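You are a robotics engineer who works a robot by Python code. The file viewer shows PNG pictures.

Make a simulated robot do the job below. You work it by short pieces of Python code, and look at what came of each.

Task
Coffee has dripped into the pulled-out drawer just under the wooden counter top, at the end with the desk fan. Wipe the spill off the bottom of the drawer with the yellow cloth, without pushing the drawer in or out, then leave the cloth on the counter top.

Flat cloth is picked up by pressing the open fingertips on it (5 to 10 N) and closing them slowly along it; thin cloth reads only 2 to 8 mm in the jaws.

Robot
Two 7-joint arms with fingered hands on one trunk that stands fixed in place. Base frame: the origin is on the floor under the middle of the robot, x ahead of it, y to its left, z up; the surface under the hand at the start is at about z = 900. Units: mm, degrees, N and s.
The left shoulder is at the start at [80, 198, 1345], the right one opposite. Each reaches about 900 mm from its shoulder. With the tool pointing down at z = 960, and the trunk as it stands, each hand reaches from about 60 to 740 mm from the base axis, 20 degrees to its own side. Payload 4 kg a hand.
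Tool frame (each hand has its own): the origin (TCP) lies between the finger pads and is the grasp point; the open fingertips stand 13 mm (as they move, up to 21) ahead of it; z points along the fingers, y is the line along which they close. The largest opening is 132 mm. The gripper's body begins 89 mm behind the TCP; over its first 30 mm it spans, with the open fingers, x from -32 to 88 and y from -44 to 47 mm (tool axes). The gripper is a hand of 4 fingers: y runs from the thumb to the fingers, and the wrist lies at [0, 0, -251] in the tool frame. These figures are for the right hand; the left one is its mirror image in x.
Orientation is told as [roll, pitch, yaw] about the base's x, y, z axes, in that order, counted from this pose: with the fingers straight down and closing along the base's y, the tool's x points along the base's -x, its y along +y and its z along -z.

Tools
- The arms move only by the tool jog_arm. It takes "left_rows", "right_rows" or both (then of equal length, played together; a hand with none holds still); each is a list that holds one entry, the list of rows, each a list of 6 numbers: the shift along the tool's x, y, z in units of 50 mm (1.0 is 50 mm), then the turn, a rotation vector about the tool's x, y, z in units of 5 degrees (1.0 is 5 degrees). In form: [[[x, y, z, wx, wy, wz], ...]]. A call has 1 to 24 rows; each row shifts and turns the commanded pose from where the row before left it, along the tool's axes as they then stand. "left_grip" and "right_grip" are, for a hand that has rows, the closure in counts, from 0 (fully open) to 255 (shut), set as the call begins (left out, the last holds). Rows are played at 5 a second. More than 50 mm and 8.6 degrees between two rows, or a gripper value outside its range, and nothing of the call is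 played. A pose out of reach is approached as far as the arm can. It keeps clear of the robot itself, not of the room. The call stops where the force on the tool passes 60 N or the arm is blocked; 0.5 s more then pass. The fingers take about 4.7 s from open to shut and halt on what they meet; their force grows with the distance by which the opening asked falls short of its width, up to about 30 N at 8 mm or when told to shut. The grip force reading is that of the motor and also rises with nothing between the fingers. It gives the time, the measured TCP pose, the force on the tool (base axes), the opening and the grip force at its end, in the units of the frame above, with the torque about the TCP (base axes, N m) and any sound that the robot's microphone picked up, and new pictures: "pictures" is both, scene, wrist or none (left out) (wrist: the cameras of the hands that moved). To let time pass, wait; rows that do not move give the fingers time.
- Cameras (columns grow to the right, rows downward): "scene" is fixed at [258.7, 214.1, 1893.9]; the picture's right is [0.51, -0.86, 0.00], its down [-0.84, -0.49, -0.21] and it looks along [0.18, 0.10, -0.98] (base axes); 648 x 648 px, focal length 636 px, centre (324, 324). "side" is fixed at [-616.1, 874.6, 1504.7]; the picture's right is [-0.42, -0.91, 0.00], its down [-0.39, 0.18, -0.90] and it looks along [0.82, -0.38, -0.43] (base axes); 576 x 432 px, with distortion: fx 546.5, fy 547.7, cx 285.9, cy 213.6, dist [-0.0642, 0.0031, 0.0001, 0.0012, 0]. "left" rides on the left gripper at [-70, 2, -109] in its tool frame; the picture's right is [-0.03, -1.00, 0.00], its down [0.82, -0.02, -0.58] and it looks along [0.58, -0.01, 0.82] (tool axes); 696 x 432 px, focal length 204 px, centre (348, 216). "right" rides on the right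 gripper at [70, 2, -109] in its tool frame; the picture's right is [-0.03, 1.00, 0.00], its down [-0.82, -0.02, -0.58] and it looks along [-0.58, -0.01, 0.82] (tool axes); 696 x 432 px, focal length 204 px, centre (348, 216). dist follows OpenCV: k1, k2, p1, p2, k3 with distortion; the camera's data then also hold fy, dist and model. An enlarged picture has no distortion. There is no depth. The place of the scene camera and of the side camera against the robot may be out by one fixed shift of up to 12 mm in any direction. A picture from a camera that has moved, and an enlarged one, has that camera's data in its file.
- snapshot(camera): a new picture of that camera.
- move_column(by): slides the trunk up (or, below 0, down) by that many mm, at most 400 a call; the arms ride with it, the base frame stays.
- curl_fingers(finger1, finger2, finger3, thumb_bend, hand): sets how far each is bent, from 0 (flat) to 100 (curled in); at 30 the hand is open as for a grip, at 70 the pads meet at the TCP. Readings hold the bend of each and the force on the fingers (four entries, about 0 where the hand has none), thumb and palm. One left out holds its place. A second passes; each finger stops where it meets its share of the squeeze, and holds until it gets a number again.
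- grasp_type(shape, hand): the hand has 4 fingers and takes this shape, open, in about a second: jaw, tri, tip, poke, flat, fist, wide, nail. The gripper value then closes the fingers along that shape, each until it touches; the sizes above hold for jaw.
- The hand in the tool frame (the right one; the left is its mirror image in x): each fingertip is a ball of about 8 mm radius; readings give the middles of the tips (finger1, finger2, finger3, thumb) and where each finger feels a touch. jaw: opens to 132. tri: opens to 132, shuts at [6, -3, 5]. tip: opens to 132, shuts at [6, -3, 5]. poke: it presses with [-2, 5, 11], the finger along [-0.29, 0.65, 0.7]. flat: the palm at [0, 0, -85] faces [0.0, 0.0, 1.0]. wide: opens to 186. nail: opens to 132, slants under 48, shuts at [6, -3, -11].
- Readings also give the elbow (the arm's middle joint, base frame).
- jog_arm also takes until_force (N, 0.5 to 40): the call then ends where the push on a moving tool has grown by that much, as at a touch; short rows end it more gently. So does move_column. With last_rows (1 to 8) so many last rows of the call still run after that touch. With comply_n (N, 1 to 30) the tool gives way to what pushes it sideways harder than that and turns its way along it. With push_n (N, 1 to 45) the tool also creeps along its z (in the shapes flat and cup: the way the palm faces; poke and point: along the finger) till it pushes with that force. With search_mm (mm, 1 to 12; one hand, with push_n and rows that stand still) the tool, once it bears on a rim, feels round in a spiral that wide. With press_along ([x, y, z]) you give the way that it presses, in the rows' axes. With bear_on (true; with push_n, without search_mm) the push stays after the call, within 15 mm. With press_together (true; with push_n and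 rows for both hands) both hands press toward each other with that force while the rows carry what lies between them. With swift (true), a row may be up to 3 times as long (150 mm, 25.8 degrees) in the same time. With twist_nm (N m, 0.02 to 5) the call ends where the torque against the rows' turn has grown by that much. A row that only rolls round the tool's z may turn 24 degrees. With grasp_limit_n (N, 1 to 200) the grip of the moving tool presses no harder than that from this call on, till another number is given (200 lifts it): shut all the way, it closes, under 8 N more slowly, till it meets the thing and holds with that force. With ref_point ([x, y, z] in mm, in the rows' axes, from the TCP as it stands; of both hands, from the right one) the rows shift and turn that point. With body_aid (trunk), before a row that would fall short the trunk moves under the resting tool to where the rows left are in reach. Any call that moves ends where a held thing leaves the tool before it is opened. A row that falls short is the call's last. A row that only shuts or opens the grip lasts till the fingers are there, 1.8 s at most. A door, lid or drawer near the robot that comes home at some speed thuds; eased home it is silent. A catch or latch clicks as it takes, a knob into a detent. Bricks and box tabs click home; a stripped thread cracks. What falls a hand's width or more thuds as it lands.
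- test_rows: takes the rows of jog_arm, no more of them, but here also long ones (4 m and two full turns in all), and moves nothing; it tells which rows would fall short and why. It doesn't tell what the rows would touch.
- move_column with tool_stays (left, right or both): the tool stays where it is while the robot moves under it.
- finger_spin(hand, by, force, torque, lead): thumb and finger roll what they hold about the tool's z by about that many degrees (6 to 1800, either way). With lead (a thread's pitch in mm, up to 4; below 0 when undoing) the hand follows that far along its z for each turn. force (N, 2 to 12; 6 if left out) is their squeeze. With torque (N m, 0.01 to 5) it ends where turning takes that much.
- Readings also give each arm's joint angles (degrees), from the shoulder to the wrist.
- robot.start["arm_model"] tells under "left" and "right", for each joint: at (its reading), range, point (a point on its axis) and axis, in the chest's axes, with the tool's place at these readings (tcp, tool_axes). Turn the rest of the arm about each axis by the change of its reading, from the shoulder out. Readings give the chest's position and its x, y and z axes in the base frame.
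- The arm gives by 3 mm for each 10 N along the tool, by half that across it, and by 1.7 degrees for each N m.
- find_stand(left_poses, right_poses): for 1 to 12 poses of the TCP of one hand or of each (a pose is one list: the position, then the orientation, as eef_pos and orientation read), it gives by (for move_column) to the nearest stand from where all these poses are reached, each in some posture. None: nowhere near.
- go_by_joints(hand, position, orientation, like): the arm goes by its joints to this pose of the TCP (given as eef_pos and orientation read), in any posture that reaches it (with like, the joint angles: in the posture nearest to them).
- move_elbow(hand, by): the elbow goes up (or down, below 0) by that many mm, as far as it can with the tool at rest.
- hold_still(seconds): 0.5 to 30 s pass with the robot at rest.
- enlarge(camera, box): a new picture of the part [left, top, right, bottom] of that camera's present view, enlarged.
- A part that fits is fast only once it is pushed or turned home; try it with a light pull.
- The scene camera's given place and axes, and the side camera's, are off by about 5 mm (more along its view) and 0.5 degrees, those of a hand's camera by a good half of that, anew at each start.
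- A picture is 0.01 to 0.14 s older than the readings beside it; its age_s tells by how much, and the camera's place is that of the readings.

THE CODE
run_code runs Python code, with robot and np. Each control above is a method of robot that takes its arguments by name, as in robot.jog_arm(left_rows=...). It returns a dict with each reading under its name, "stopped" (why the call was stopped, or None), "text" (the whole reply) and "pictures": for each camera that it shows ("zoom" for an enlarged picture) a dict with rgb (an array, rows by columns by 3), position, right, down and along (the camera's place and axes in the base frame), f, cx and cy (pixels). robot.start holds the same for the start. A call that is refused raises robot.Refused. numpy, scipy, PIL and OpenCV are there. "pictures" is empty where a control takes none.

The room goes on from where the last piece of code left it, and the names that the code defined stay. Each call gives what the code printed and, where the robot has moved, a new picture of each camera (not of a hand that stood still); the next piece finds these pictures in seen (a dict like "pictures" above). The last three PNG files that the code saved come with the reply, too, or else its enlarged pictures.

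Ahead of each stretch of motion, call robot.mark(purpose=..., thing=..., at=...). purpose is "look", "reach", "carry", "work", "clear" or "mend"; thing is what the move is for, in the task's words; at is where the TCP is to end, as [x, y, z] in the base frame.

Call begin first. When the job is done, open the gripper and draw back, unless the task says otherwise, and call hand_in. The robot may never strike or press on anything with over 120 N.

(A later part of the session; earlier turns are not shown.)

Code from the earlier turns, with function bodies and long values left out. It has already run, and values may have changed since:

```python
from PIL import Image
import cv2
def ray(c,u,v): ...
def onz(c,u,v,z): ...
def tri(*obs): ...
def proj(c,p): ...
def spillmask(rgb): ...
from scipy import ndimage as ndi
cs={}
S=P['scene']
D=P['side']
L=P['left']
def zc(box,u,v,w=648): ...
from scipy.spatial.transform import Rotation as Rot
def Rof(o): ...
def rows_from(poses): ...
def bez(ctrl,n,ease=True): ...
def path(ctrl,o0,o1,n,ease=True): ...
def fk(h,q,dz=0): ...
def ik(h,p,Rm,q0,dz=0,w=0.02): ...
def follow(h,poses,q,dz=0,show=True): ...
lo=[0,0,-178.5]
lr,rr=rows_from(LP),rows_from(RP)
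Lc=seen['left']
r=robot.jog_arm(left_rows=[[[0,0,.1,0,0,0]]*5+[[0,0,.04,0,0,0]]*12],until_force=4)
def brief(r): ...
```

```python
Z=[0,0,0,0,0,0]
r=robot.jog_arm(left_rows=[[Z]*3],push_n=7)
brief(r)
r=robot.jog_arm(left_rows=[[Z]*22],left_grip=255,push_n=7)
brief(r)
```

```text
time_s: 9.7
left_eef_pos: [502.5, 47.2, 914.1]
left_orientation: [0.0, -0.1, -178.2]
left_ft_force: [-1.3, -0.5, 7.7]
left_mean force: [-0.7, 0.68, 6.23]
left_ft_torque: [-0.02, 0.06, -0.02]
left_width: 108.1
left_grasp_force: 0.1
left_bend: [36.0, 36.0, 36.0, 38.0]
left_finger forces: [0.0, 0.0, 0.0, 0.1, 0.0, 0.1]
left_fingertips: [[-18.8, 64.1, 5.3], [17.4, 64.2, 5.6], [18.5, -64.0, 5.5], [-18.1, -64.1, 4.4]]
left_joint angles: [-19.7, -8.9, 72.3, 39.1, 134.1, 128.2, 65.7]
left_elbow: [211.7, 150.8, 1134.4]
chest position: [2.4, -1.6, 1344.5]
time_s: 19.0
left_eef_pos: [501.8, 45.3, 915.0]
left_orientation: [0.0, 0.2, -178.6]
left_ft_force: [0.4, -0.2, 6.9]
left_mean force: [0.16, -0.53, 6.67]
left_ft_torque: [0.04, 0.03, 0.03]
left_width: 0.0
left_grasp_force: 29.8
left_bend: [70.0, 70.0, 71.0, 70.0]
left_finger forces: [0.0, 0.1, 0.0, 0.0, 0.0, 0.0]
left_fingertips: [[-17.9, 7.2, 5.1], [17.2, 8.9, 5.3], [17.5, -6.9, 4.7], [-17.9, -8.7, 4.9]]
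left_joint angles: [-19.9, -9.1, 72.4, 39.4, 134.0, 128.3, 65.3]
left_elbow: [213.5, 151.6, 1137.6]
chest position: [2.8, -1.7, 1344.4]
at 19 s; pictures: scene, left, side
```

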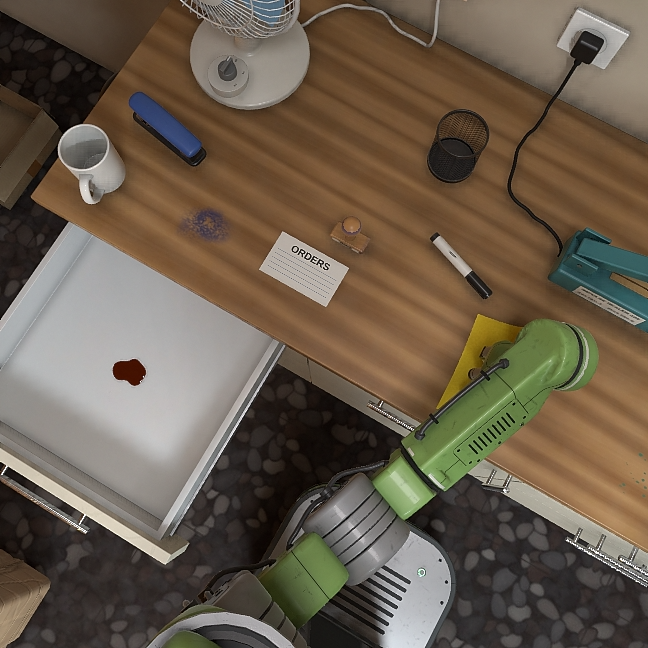

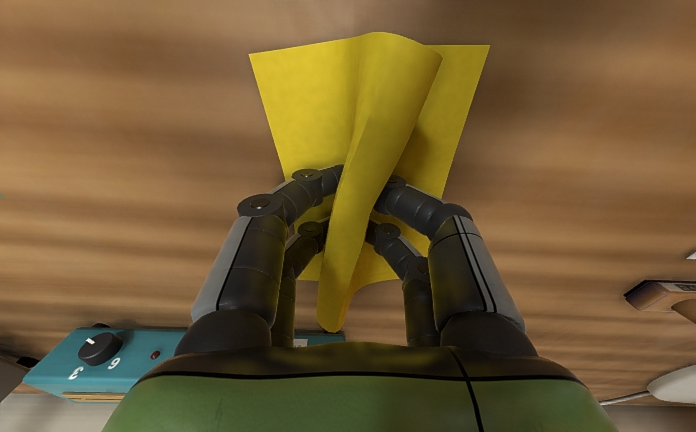

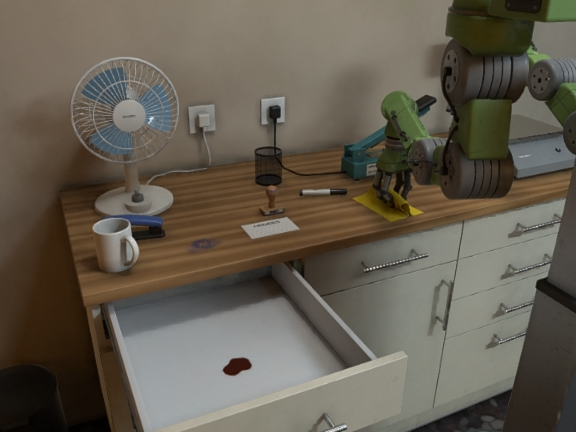

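```python
robot.mark(purpose='carry',thing='yellow cloth',at=[213,520,765])
p0=np.array(r['left_eef_pos'])
LP=path([p0,p0+[0,0,70],[508,75,1035]],lo,lo,9)
rows=rows_from(LP)
print(robot.test_rows(left_rows=[rows])['text'])
r=robot.jog_arm(left_rows=[rows])
brief(r)
z=robot.enlarge(camera='side',box=[300,100,480,235])
```

```text
every row is in reach
left fingertips at the last pose, as now bent (base frame): [[489.0, 68.0, 1026.0], [526.0, 67.0, 1026.0], [525.0, 83.0, 1026.0], [489.0, 83.0, 1026.0]]
time_s: 21.2
left_eef_pos: [507.1, 77.3, 1030.8]
left_orientation: [-0.1, 0.0, -178.5]
left_ft_force: [0.9, 0.0, 0.1]
left_ft_torque: [0.01, -0.01, 0.01]
left_width: 0.0
left_grasp_force: 29.7
left_bend: [70.0, 70.0, 71.0, 70.0]
left_finger forces: [0.0, 0.0, 0.0, 0.0, 0.0, 0.0]
left_fingertips: [[-17.9, 7.2, 5.1], [17.2, 8.9, 5.3], [17.5, -6.9, 4.7], [-17.9, -8.7, 4.9]]
left_joint angles: [-15.9, -8.2, 90.2, 32.7, 116.2, 152.3, 43.5]
left_elbow: [220.1, 154.4, 1189.2]
chest position: [2.4, -1.7, 1342.2]
at 21 s; pictures: scene, left, side, 055_zoom.png
```

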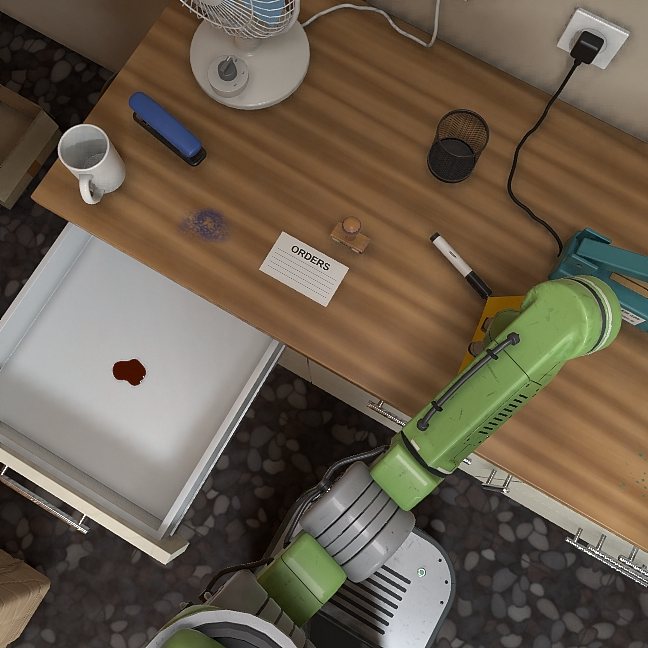

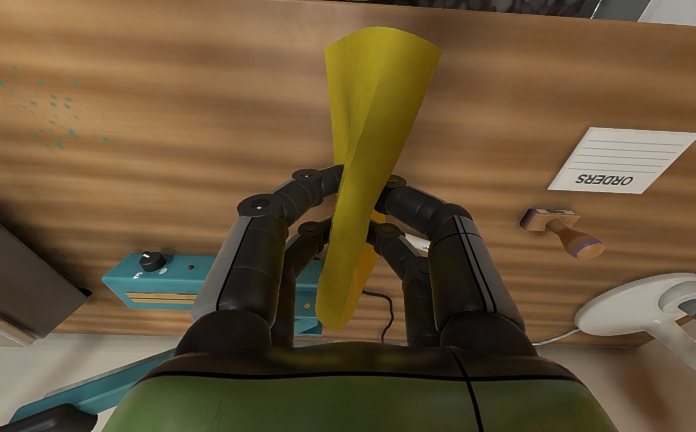

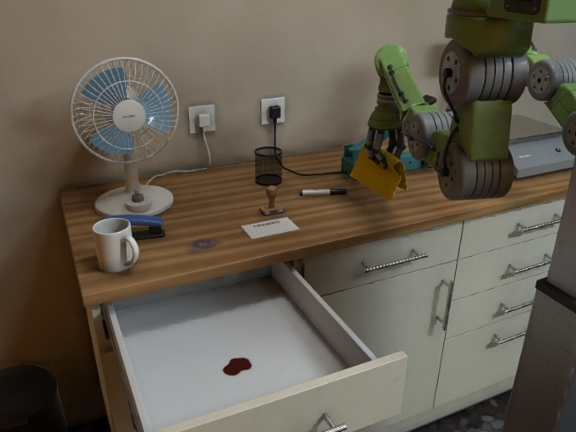

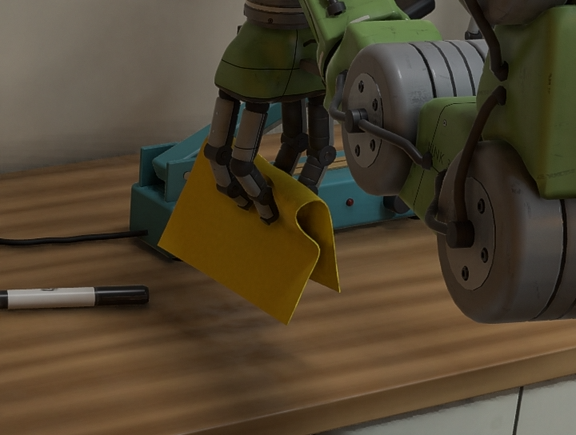

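```python
p0=np.array(r['left_eef_pos'])
LP=path([p0,[530,240,1035],[500,420,1040],[330,560,1045],[213,680,1040],[213,685,950],[213,685,850]],lo,lo,24)
for p,_ in LP: print(p.round(),round(np.hypot(p[0]-80,p[1]-198)))
rows=rows_from(LP)
t=robot.test_rows(left_rows=[rows])['text'];print(t)
if t.startswith('every row'):
    robot.mark(purpose='carry',thing='yellow cloth',at=[213,685,765])
    r=robot.jog_arm(left_rows=[rows]);brief(r)
    z=robot.enlarge(camera='side',box=[90,222,370,432])
```

```text
[ 507.   77. 1031.] 444
[ 509.   89. 1031.] 442
[ 511.  114. 1032.] 439
[ 512.  151. 1033.] 435
[ 511.  187. 1034.] 431
[ 506.  224. 1035.] 427
[ 499.  260. 1036.] 423
[ 489.  295. 1036.] 420
[ 476.  330. 1037.] 417
[ 461.  364. 1037.] 416
[ 444.  396. 1037.] 415
[ 426.  428. 1037.] 415
[ 405.  459. 1036.] 417
[ 384.  489. 1034.] 421
[ 362.  518. 1031.] 426
[ 339.  546. 1027.] 434
[ 315.  574. 1021.] 443
[ 291.  601. 1013.] 455
[ 268.  626. 1000.] 468
[246. 649. 982.] 481
[228. 668. 956.] 493
[217. 680. 923.] 501
[214. 684. 887.] 504
[213. 685. 862.] 505
[213. 685. 850.] 505
every row is in reach
left fingertips at the last pose, as now bent (base frame): [[195.0, 676.0, 846.0], [231.0, 675.0, 846.0], [230.0, 691.0, 846.0], [194.0, 691.0, 846.0]]
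time_s: 27.1
left_eef_pos: [215.0, 682.8, 851.6]
left_orientation: [-0.1, 0.0, -178.5]
left_ft_force: [-0.5, 0.2, -0.1]
left_ft_torque: [-0.03, -0.01, 0.03]
left_width: 0.0
left_grasp_force: 30.3
left_bend: [71.0, 70.0, 71.0, 70.0]
left_finger forces: [0.0, 0.1, 0.0, 0.0, 0.0, 0.0]
left_fingertips: [[-17.9, 7.2, 5.1], [17.2, 8.9, 5.3], [17.5, -6.9, 4.7], [-17.9, -8.7, 4.9]]
left_joint angles: [74.8, 11.0, 47.9, 35.0, 142.1, 114.7, -21.4]
left_elbow: [131.5, 382.3, 1120.5]
chest position: [2.7, 1.6, 1341.8]
at 27 s; pictures: scene, left, side, 059_zoom.png
```

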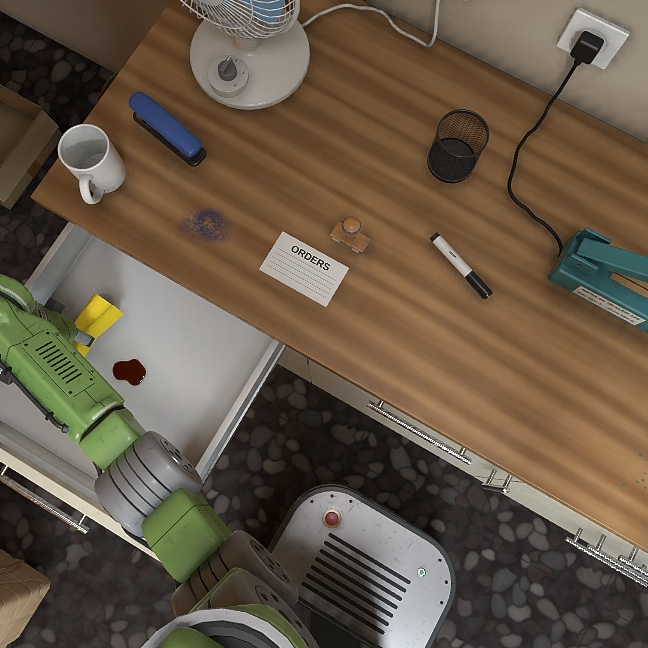

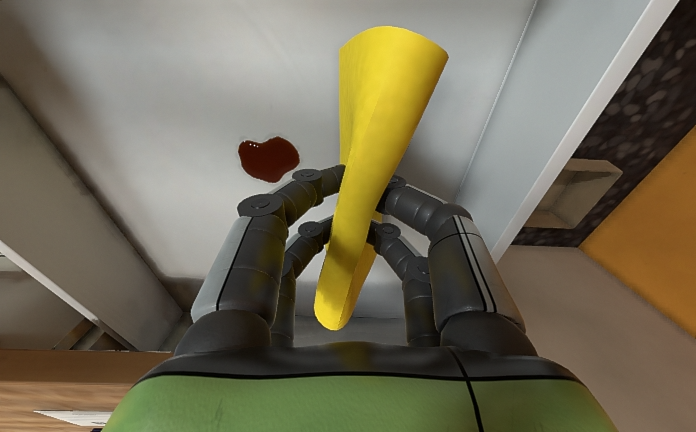

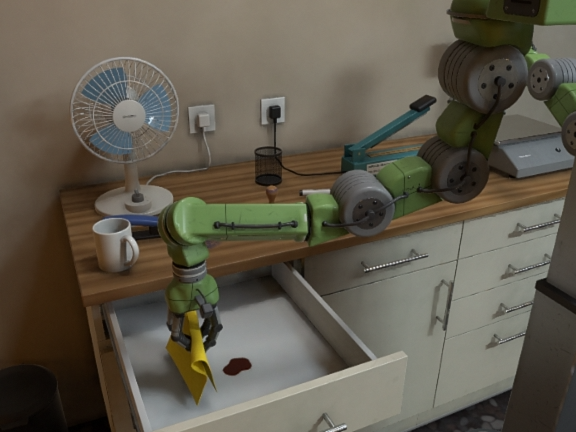

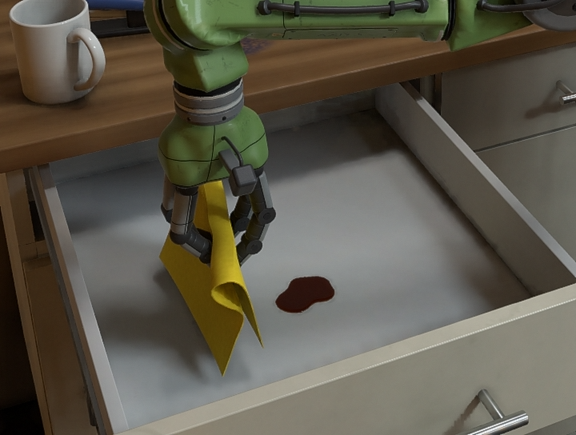

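```python
L2=seen['left']
m=spillmask(L2['rgb']);l,n=ndi.label(m);mm=ndi.binary_fill_holes(l==l[160,268]);ys,xs=np.nonzero(mm)
c2=(xs.mean()+.5,ys.mean()+.5);print(c2,mm.sum())
print(tri((L2,*c2),(L,*cs['left'])),tri((L2,*c2),(L,*cs['left']),(D,*cs['side']),(S,*cs['scene'])))
pts=np.array([onz(L2,u+.5,v+.5,752) for u,v in zip(xs,ys)]);print(pts.min(0),pts.max(0))
rows=[[0,0,.1,0,0,0]]*15+[[0,0,.05,0,0,0]]*9
print(robot.test_rows(left_rows=[rows])['text'])
r=robot.jog_arm(left_rows=[rows],until_force=4);brief(r)
z=robot.enlarge(camera='side',box=[90,222,370,432])
```

```text
(np.float64(268.71527777777777), np.float64(158.9113247863248)) 1872
(array([219.4, 602.5, 757.7]), [2.4, 2.4]) (array([216.4, 599.9, 750.8]), [6.9, 2.9, 2.2, 5.2])
[201.3 573.7 752. ] [248.7 633.5 752. ]
every row is in reach
left fingertips at the last pose, as now bent (base frame): [[195.0, 676.0, 749.0], [231.0, 675.0, 749.0], [231.0, 691.0, 749.0], [195.0, 691.0, 749.0]]
time_s: 31.2
left_eef_pos: [213.1, 683.3, 776.5]
left_orientation: [-0.1, 0.0, -178.5]
left_ft_force: [-0.7, 0.8, 2.6]
left_ft_torque: [-0.02, 0.0, 0.01]
left_width: 0.0
left_grasp_force: 30.1
left_bend: [71.0, 70.0, 71.0, 70.0]
left_finger forces: [0.0, 0.0, 0.1, 0.0, 0.0, 0.0]
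left_fingertips: [[-17.9, 7.2, 5.1], [17.2, 8.9, 5.3], [17.5, -6.9, 4.7], [-17.9, -8.7, 4.9]]
left_joint angles: [74.9, 17.8, 33.0, 32.1, 149.6, 99.4, -14.1]
left_elbow: [132.9, 392.7, 1102.2]
chest position: [2.7, 1.7, 1341.8]
stopped in row 18 (left hand): the force on the tool changed by as much as was asked; the commanded pose now lies on the row's line, as far along as the tool got
at 32 s; pictures: scene, left, side, 063_zoom.png
```

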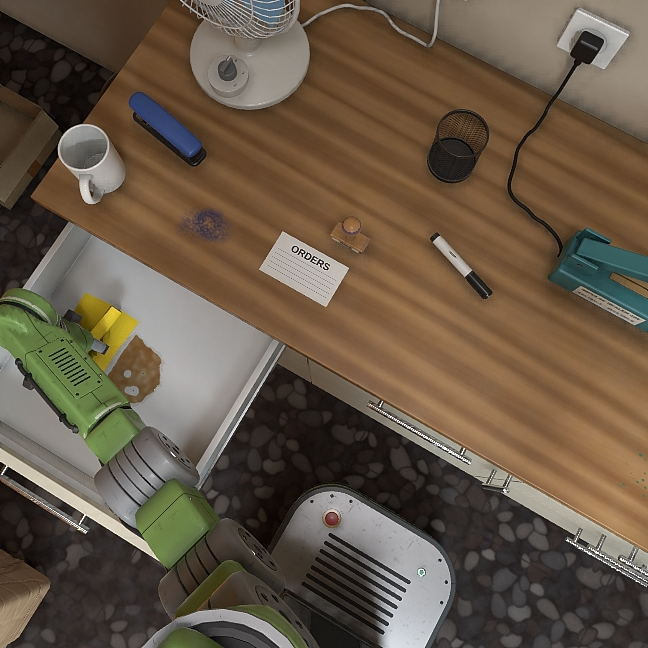

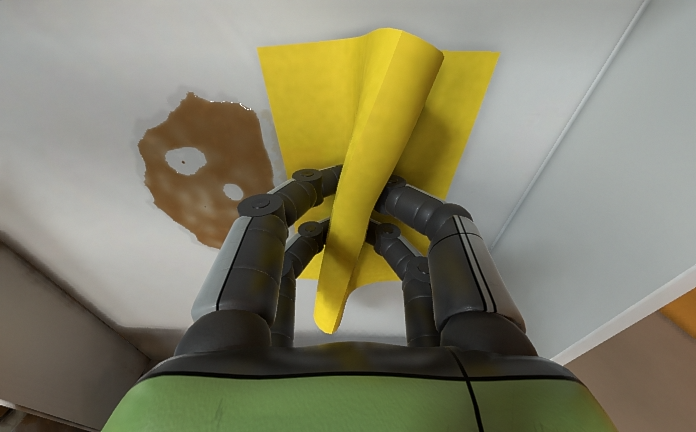

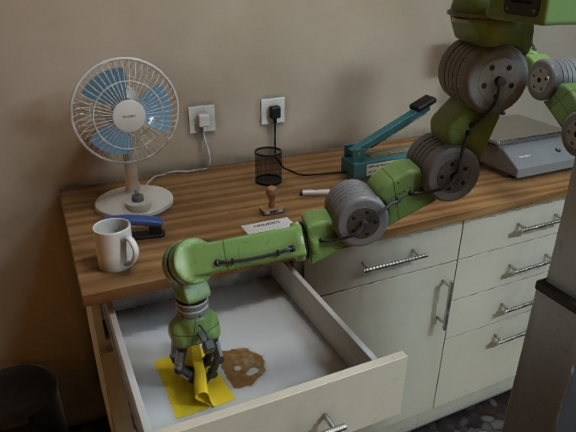

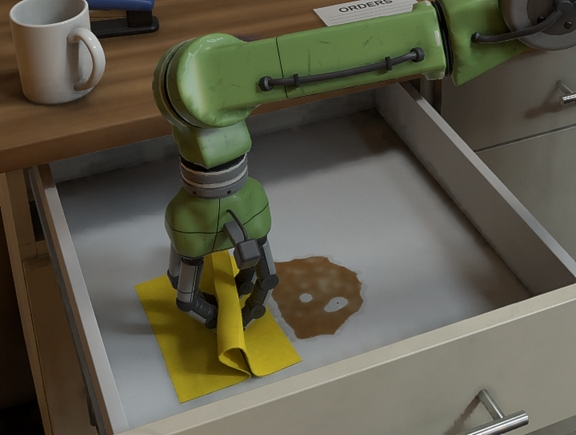

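```python
Z5=robot.enlarge(camera='scene',box=[50,270,212,432])['pictures']['zoom']
L3=seen['left']
def film(rgb):
    r_=rgb.astype(float)
    return (r_[...,0]-r_[...,2]>22)&(r_[...,0]>1.18*r_[...,1])&(r_[...,0]<190)
def filmpts(c,zf=762):
    m=film(c['rgb']);ys,xs=np.nonzero(m)
    x=(xs+.5-c['cx'])/c['f'];y=(ys+.5-c['cy'])/c['f']
    d=c['along']+x[:,None]*c['right']+y[:,None]*c['down']
    p=c['position']+d*((zf-c['position'][2])/d[:,2])[:,None]
    k=(d[:,2]<0)&(p[:,0]>40)&(p[:,0]<360)&(p[:,1]>410)&(p[:,1]<625)
    return p[k]
for c in (Z5,L3):
    p=filmpts(c);print(len(p),np.percentile(p,.1,axis=0),np.percentile(p,99.9,axis=0))
print('cloth corners',onz(L3,258,47,763),onz(L3,500,52,763),onz(L3,305,280,763),onz(L3,400,281,763))
```

```text
32044 [170.1 534.8 762. ] [274.1 621.8 762. ]
10853 [157.3 549.1 762. ] [313.3 624.9 762. ]
cloth corners [135.7 639.4 763. ] [132.  753.3 763. ] [307.4 648.6 763. ] [304.7 739.7 763. ]
at 32 s; pictures: 065_zoom.png
```

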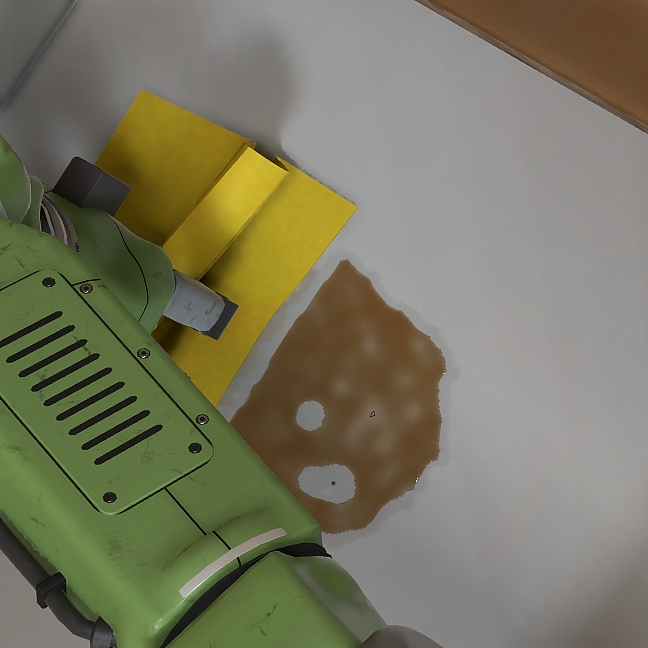

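```python
p0=np.array([213,685,776.5])
LP=path([p0,[211,495,776.5]],lo,lo,24);rows=rows_from(LP)
t=robot.test_rows(left_rows=[rows])['text'];print(t)
if t.startswith('every row'):
    robot.mark(purpose='work',thing='coffee spill in the drawer',at=[211,495,776])
    r=robot.jog_arm(left_rows=[rows],push_n=5);brief(r)
    Z6=robot.enlarge(camera='side',box=[90,222,370,432])['pictures']['zoom']
    Z5=robot.enlarge(camera='scene',box=[30,270,250,490])['pictures']['zoom']
```

```text
every row is in reach
left fingertips at the last pose, as now bent (base frame): [[194.0, 487.0, 771.0], [230.0, 486.0, 771.0], [229.0, 502.0, 771.0], [193.0, 502.0, 771.0]]
time_s: 37.0
left_eef_pos: [211.4, 493.6, 776.2]
left_orientation: [-0.3, 0.0, -178.6]
left_ft_force: [0.2, 0.5, 4.9]
left_ft_torque: [0.02, -0.01, 0.03]
left_width: 0.0
left_grasp_force: 29.7
left_bend: [71.0, 70.0, 71.0, 70.0]
left_finger forces: [0.0, 0.0, 0.1, 0.0, 0.0, 0.0]
left_fingertips: [[-17.9, 7.2, 5.1], [17.2, 8.9, 5.3], [17.5, -6.9, 4.7], [-17.9, -8.7, 4.9]]
left_joint angles: [66.3, -30.3, 54.5, 67.0, 144.2, 110.7, -10.8]
left_elbow: [88.5, 210.4, 1057.6]
chest position: [3.8, -0.5, 1340.8]
at 38 s; pictures: scene, left, side, 068_zoom.png, 069_zoom.png
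```

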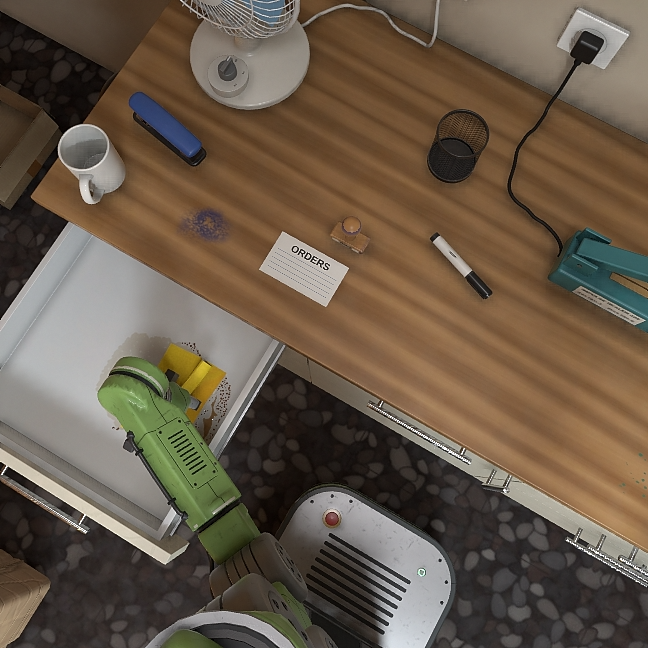

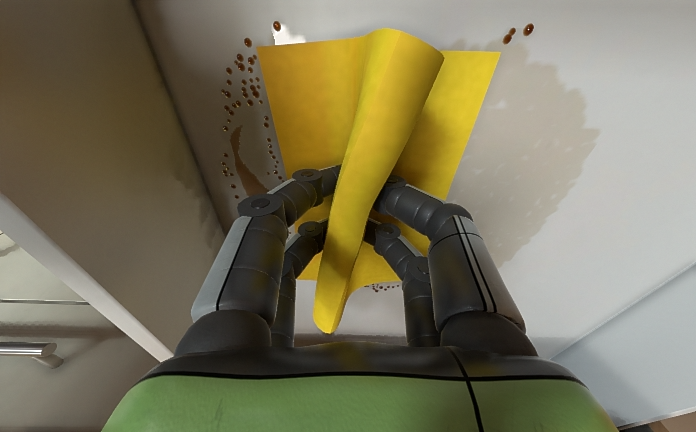

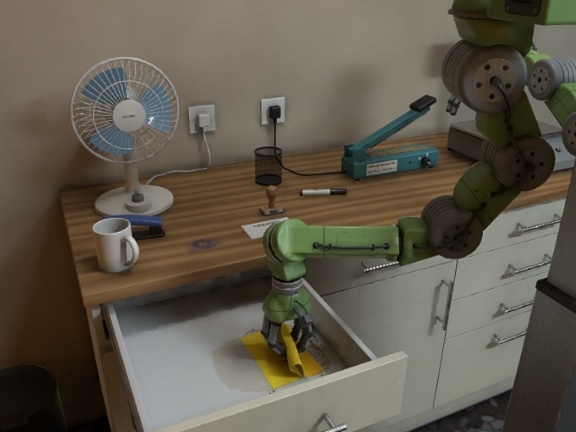

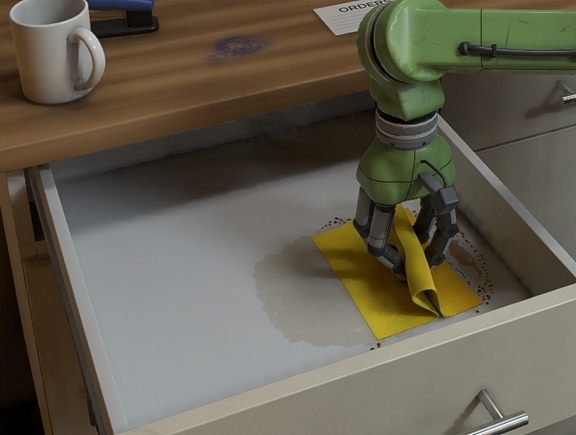

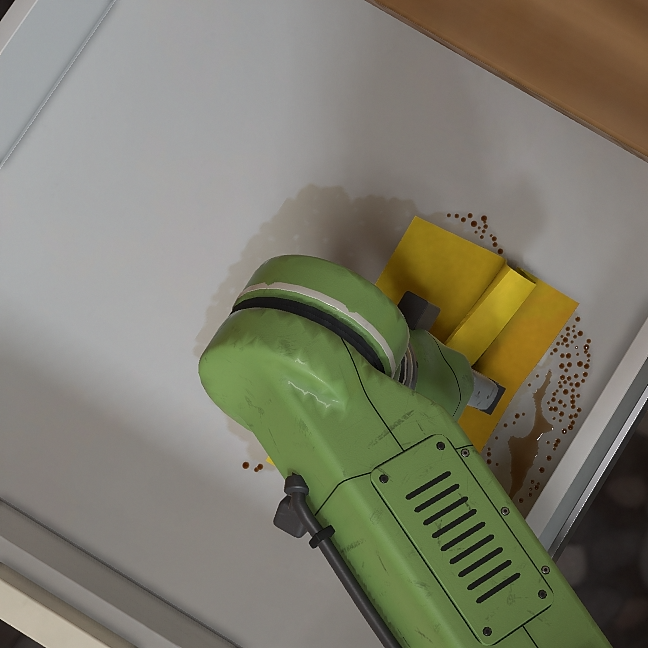

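```python
def topview(c,zf=762,x0=0,x1=400,y0=370,y1=820,s=2):
    # picture: up = +x, left = +y
    X,Y=np.meshgrid(np.arange(x1,x0,-1/s),np.arange(y1,y0,-1/s),indexing='ij')
    d=np.stack([X,Y,np.full_like(X,zf)],-1)-c['position']
    w=d@c['along'];u=c['cx']+c['f']*(d@c['right'])/w-.5;v=c['cy']+c['f']*(d@c['down'])/w-.5
    u[w<=0]=-1
    im=cv2.remap(np.ascontiguousarray(c['rgb']),u.astype('f4'),v.astype('f4'),cv2.INTER_LINEAR)
    for x in range(50*int(np.ceil(x0/50)),x1,50):
        yy=int((x1-x)*s);cv2.line(im,(0,yy),(12,yy),(0,0,255),1);cv2.putText(im,str(x),(14,yy+4),0,.4,(0,0,255),1)
        for y in range(50*int(np.ceil(y0/50)),y1,50): cv2.drawMarker(im,(int((y1-y)*s),yy),(0,0,255),0,5,1)
    for y in range(50*int(np.ceil(y0/50)),y1,50):
        xx=int((y1-y)*s);cv2.line(im,(xx,0),(xx,12),(0,0,255),1);cv2.putText(im,str(y),(xx-12,24),0,.4,(0,0,255),1)
    return im
L4=seen['left']
Z7=robot.enlarge(camera='left',box=[60,0,420,224])['pictures']['zoom']
Image.fromarray(Z7['rgb']).save('a.png')
Image.fromarray(topview(L4)).save('b.png')
Image.fromarray(topview(Z5)).save('c.png')
print('wall foot',onz(L4,137,0,762),onz(L4,222,232,762))
print('rim inner',onz(L4,0,190,832),onz(L4,175,355,832))
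```

```text
wall foot [121.6 402.6 762. ] [248.1 399.2 762. ]
rim inner [174.3 393.3 832. ] [286.6 393.9 832. ]
at 38 s; pictures: a.png, b.png, c.png
```

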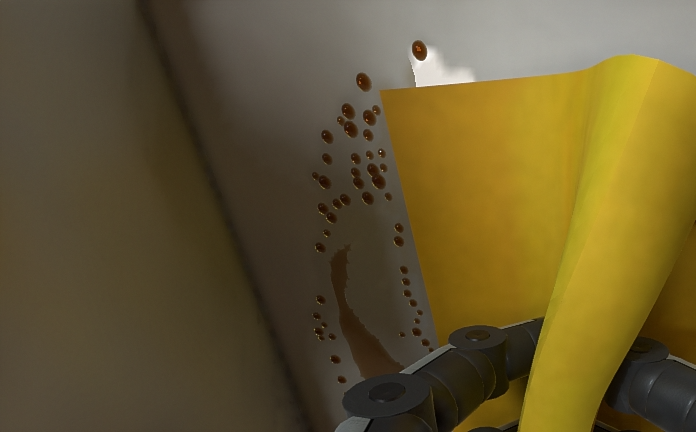

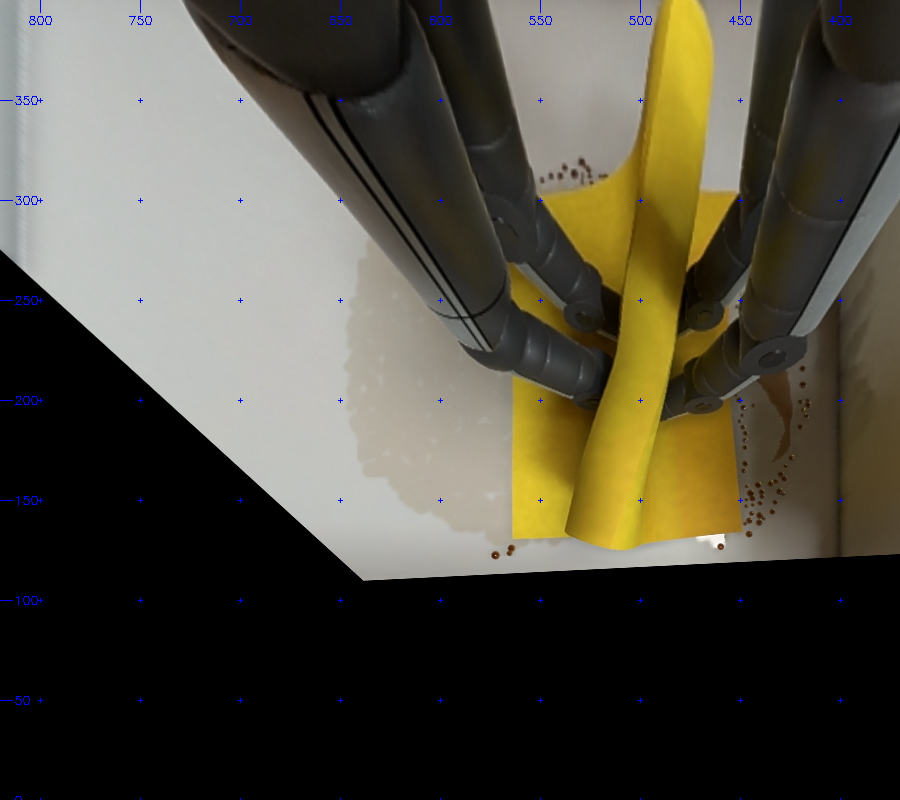

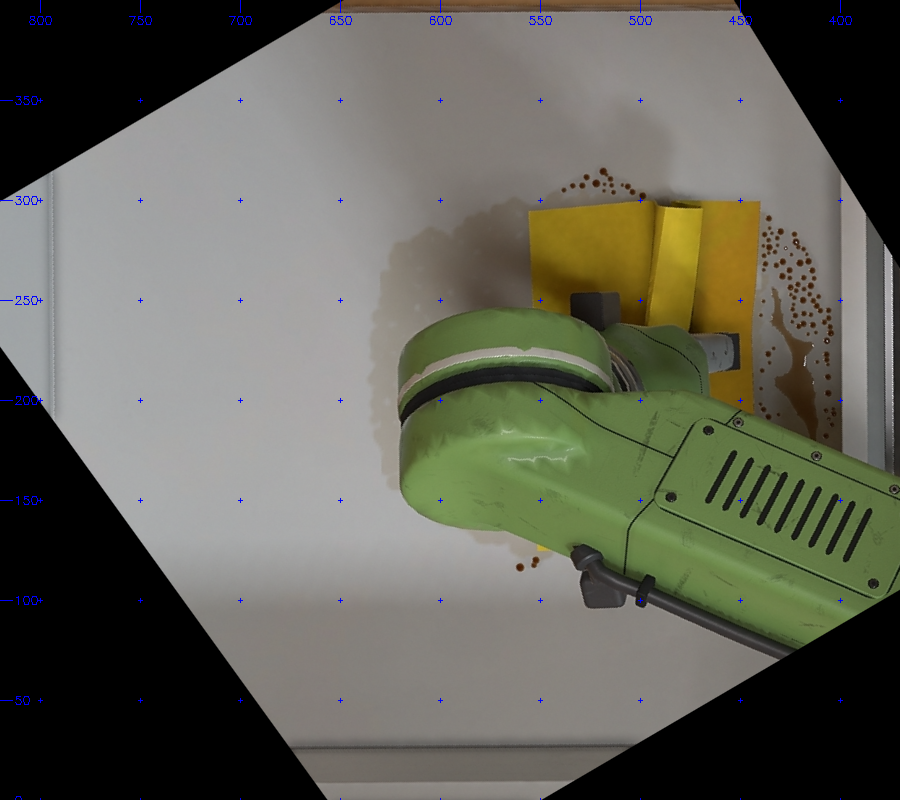

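```python
def lean(a): return Rot.from_euler('x',-a,degrees=True).as_matrix()@Rof(lo)
def pathR(ctrl,Ra,Rb,n,ease=True):
    pts,u=bez(ctrl,n,ease);rv=Rot.from_matrix(Rb@Ra.T).as_rotvec()
    return [(p,Rot.from_rotvec(rv*x).as_matrix()@Ra) for p,x in zip(pts,u)]
p0=np.array(r['left_eef_pos'])
LP=pathR([p0,p0+[-3,-44,1]],lean(0),lean(10),24,ease=False);rows=rows_from(LP)
t=robot.test_rows(left_rows=[rows])['text'];print(t)
if t.startswith('every row'):
    robot.mark(purpose='work',thing='coffee spill in the drawer',at=[float(x) for x in LP[-1][0]])
    r=robot.jog_arm(left_rows=[rows],push_n=4);brief(r)
    Z6=robot.enlarge(camera='side',box=[190,282,390,432])['pictures']['zoom']
    Z5=robot.enlarge(camera='scene',box=[50,280,270,500])['pictures']['zoom']
    Image.fromarray(Z6['rgb']).save('a.png');Image.fromarray(topview(Z5)).save('c.png')
```

```text
every row is in reach
left fingertips at the last pose, as now bent (base frame): [[190.0, 442.0, 770.0], [226.0, 441.0, 771.0], [226.0, 457.0, 768.0], [190.0, 457.0, 768.0]]
time_s: 43.4
left_eef_pos: [209.1, 449.9, 777.1]
left_orientation: [9.7, -0.2, -178.3]
left_ft_force: [0.6, 0.6, 3.5]
left_ft_torque: [0.05, 0.05, 0.02]
left_width: 0.0
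left_grasp_force: 30.5
left_bend: [71.0, 70.0, 71.0, 70.0]
left_finger forces: [0.0, 0.0, 0.0, 0.0, 0.1, 0.1]
left_fingertips: [[-17.9, 7.2, 5.1], [17.2, 8.9, 5.3], [17.5, -6.9, 4.7], [-17.9, -8.7, 4.9]]
left_joint angles: [66.9, -32.1, 57.8, 63.9, 141.8, 122.2, -17.1]
left_elbow: [88.7, 216.8, 1062.8]
chest position: [4.1, -0.2, 1340.8]
at 44 s; pictures: scene, left, side, a.png, c.png
```

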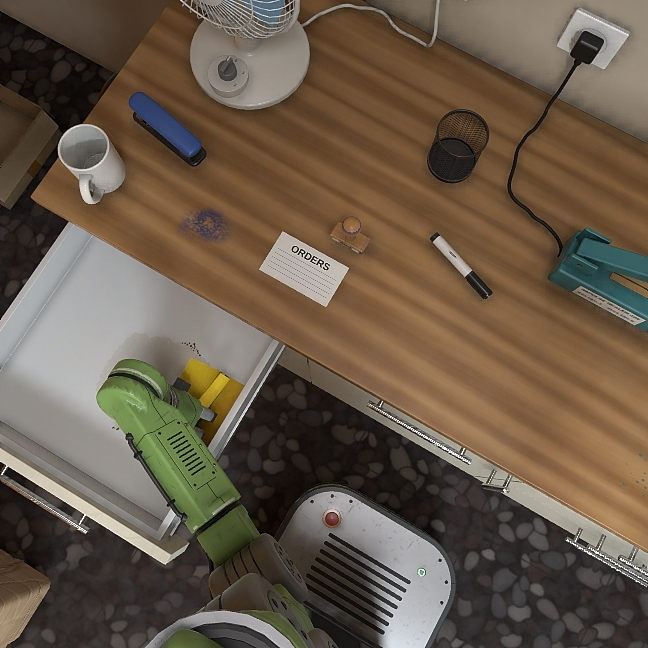

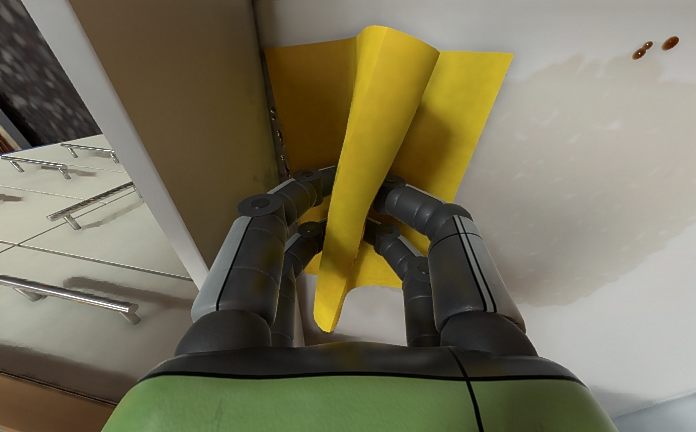

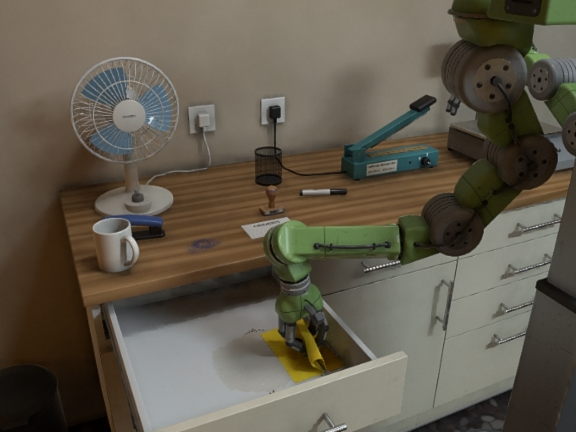

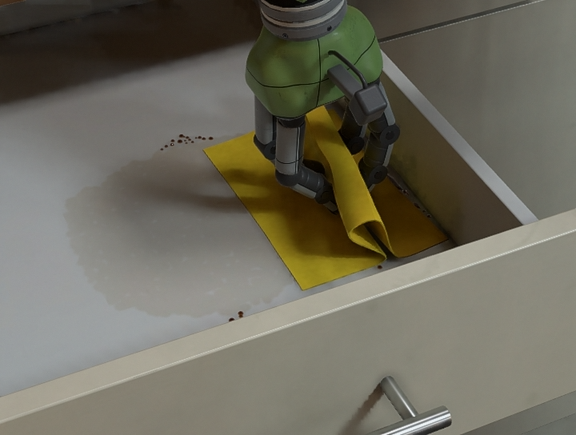

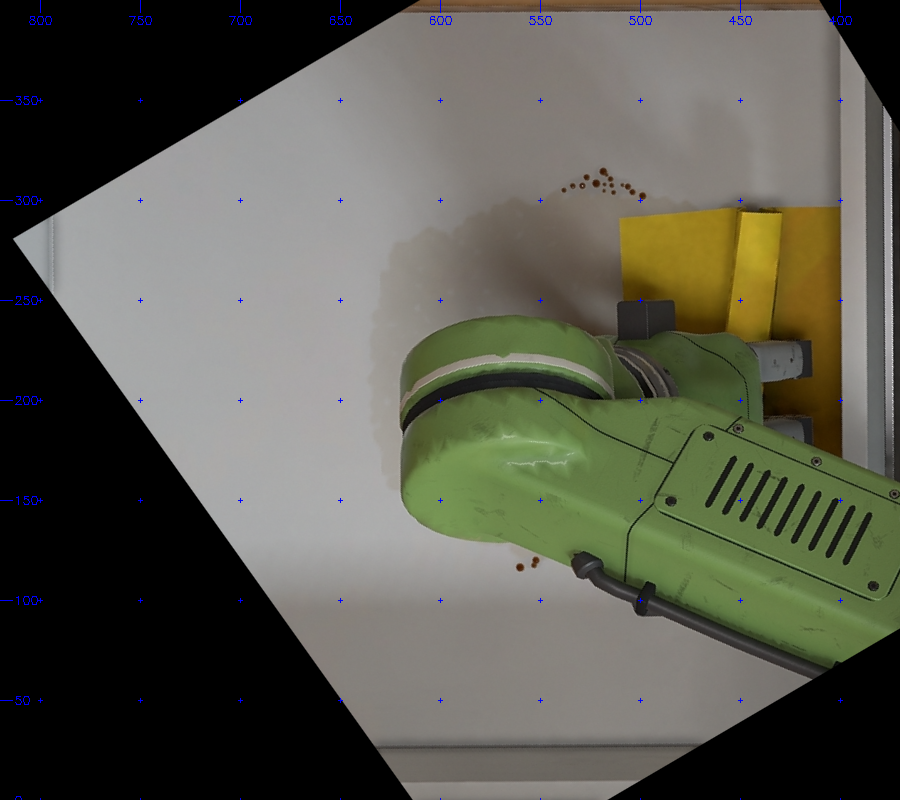

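```python
def gam(a,g=.55): return (255*(a/255.)**g).astype('uint8')
Z7=robot.enlarge(camera='left',box=[170,20,430,181])['pictures']['zoom']
Z6=robot.enlarge(camera='side',box=[275,315,371,387])['pictures']['zoom']
Image.fromarray(gam(Z7['rgb'])).save('a.png');Image.fromarray(gam(Z6['rgb'])).save('b.png')
Image.fromarray(gam(topview(Z7,x0=100,x1=220,y0=370,y1=520,s=6))).save('c.png')
```

```text
at 47 s; pictures: a.png, b.png, c.png
```

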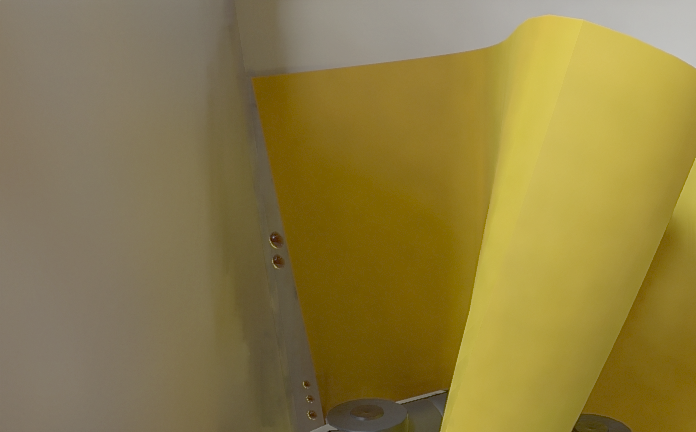

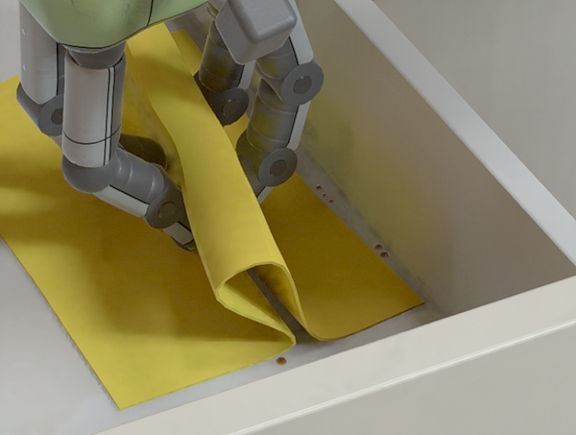

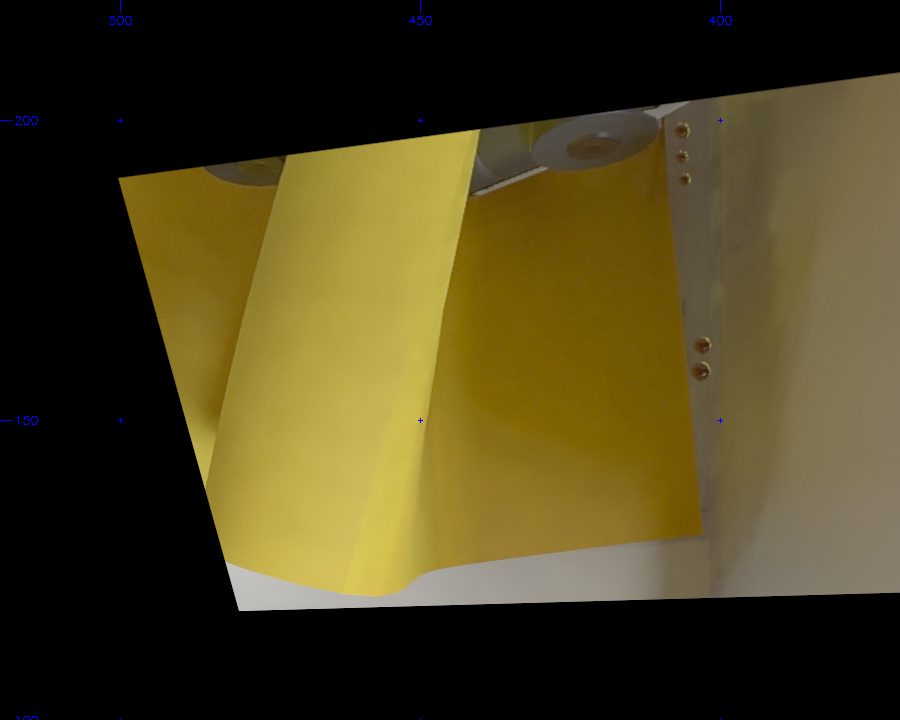

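```python
p0=np.array(r['left_eef_pos'])
LP=pathR([p0,p0+[-1,-9,0],p0+[-3,-8,0],p0+[-18,-8,0]],lean(10),lean(12),24,ease=False);rows=rows_from(LP)
t=robot.test_rows(left_rows=[rows])['text'];print(t)
if t.startswith('every row'):
    robot.mark(purpose='work',thing='coffee spill in the drawer',at=[float(x) for x in LP[-1][0]])
    r=robot.jog_arm(left_rows=[rows],push_n=3);brief(r)
    Z7=robot.enlarge(camera='left',box=[130,0,610,298])['pictures']['zoom']
    Z6=robot.enlarge(camera='side',box=[215,295,375,415])['pictures']['zoom']
    Z5=robot.enlarge(camera='scene',box=[50,280,270,500])['pictures']['zoom']
    Image.fromarray(gam(Z7['rgb'])).save('a.png');Image.fromarray(gam(Z6['rgb'])).save('b.png');Image.fromarray(topview(Z5)).save('c.png')
```

```text
every row is in reach
left fingertips at the last pose, as now bent (base frame): [[171.0, 434.0, 772.0], [207.0, 433.0, 772.0], [207.0, 449.0, 769.0], [171.0, 449.0, 769.0]]
time_s: 51.9
left_eef_pos: [189.9, 442.7, 776.7]
left_orientation: [11.9, -0.3, -178.4]
left_ft_force: [0.0, -0.6, 1.5]
left_ft_torque: [0.07, 0.05, 0.03]
left_width: 0.0
left_grasp_force: 29.4
left_bend: [71.0, 70.0, 71.0, 70.0]
left_finger forces: [0.1, 0.0, 0.0, 0.1, 0.0, 0.0]
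left_fingertips: [[-17.9, 7.2, 5.1], [17.2, 8.9, 5.3], [17.5, -6.9, 4.7], [-17.9, -8.7, 4.9]]
left_joint angles: [70.0, -33.8, 59.2, 63.6, 140.6, 124.7, -21.6]
left_elbow: [82.1, 208.4, 1064.4]
chest position: [4.0, -0.3, 1340.7]
at 52 s; pictures: scene, left, side, a.png, b.png, c.png
```

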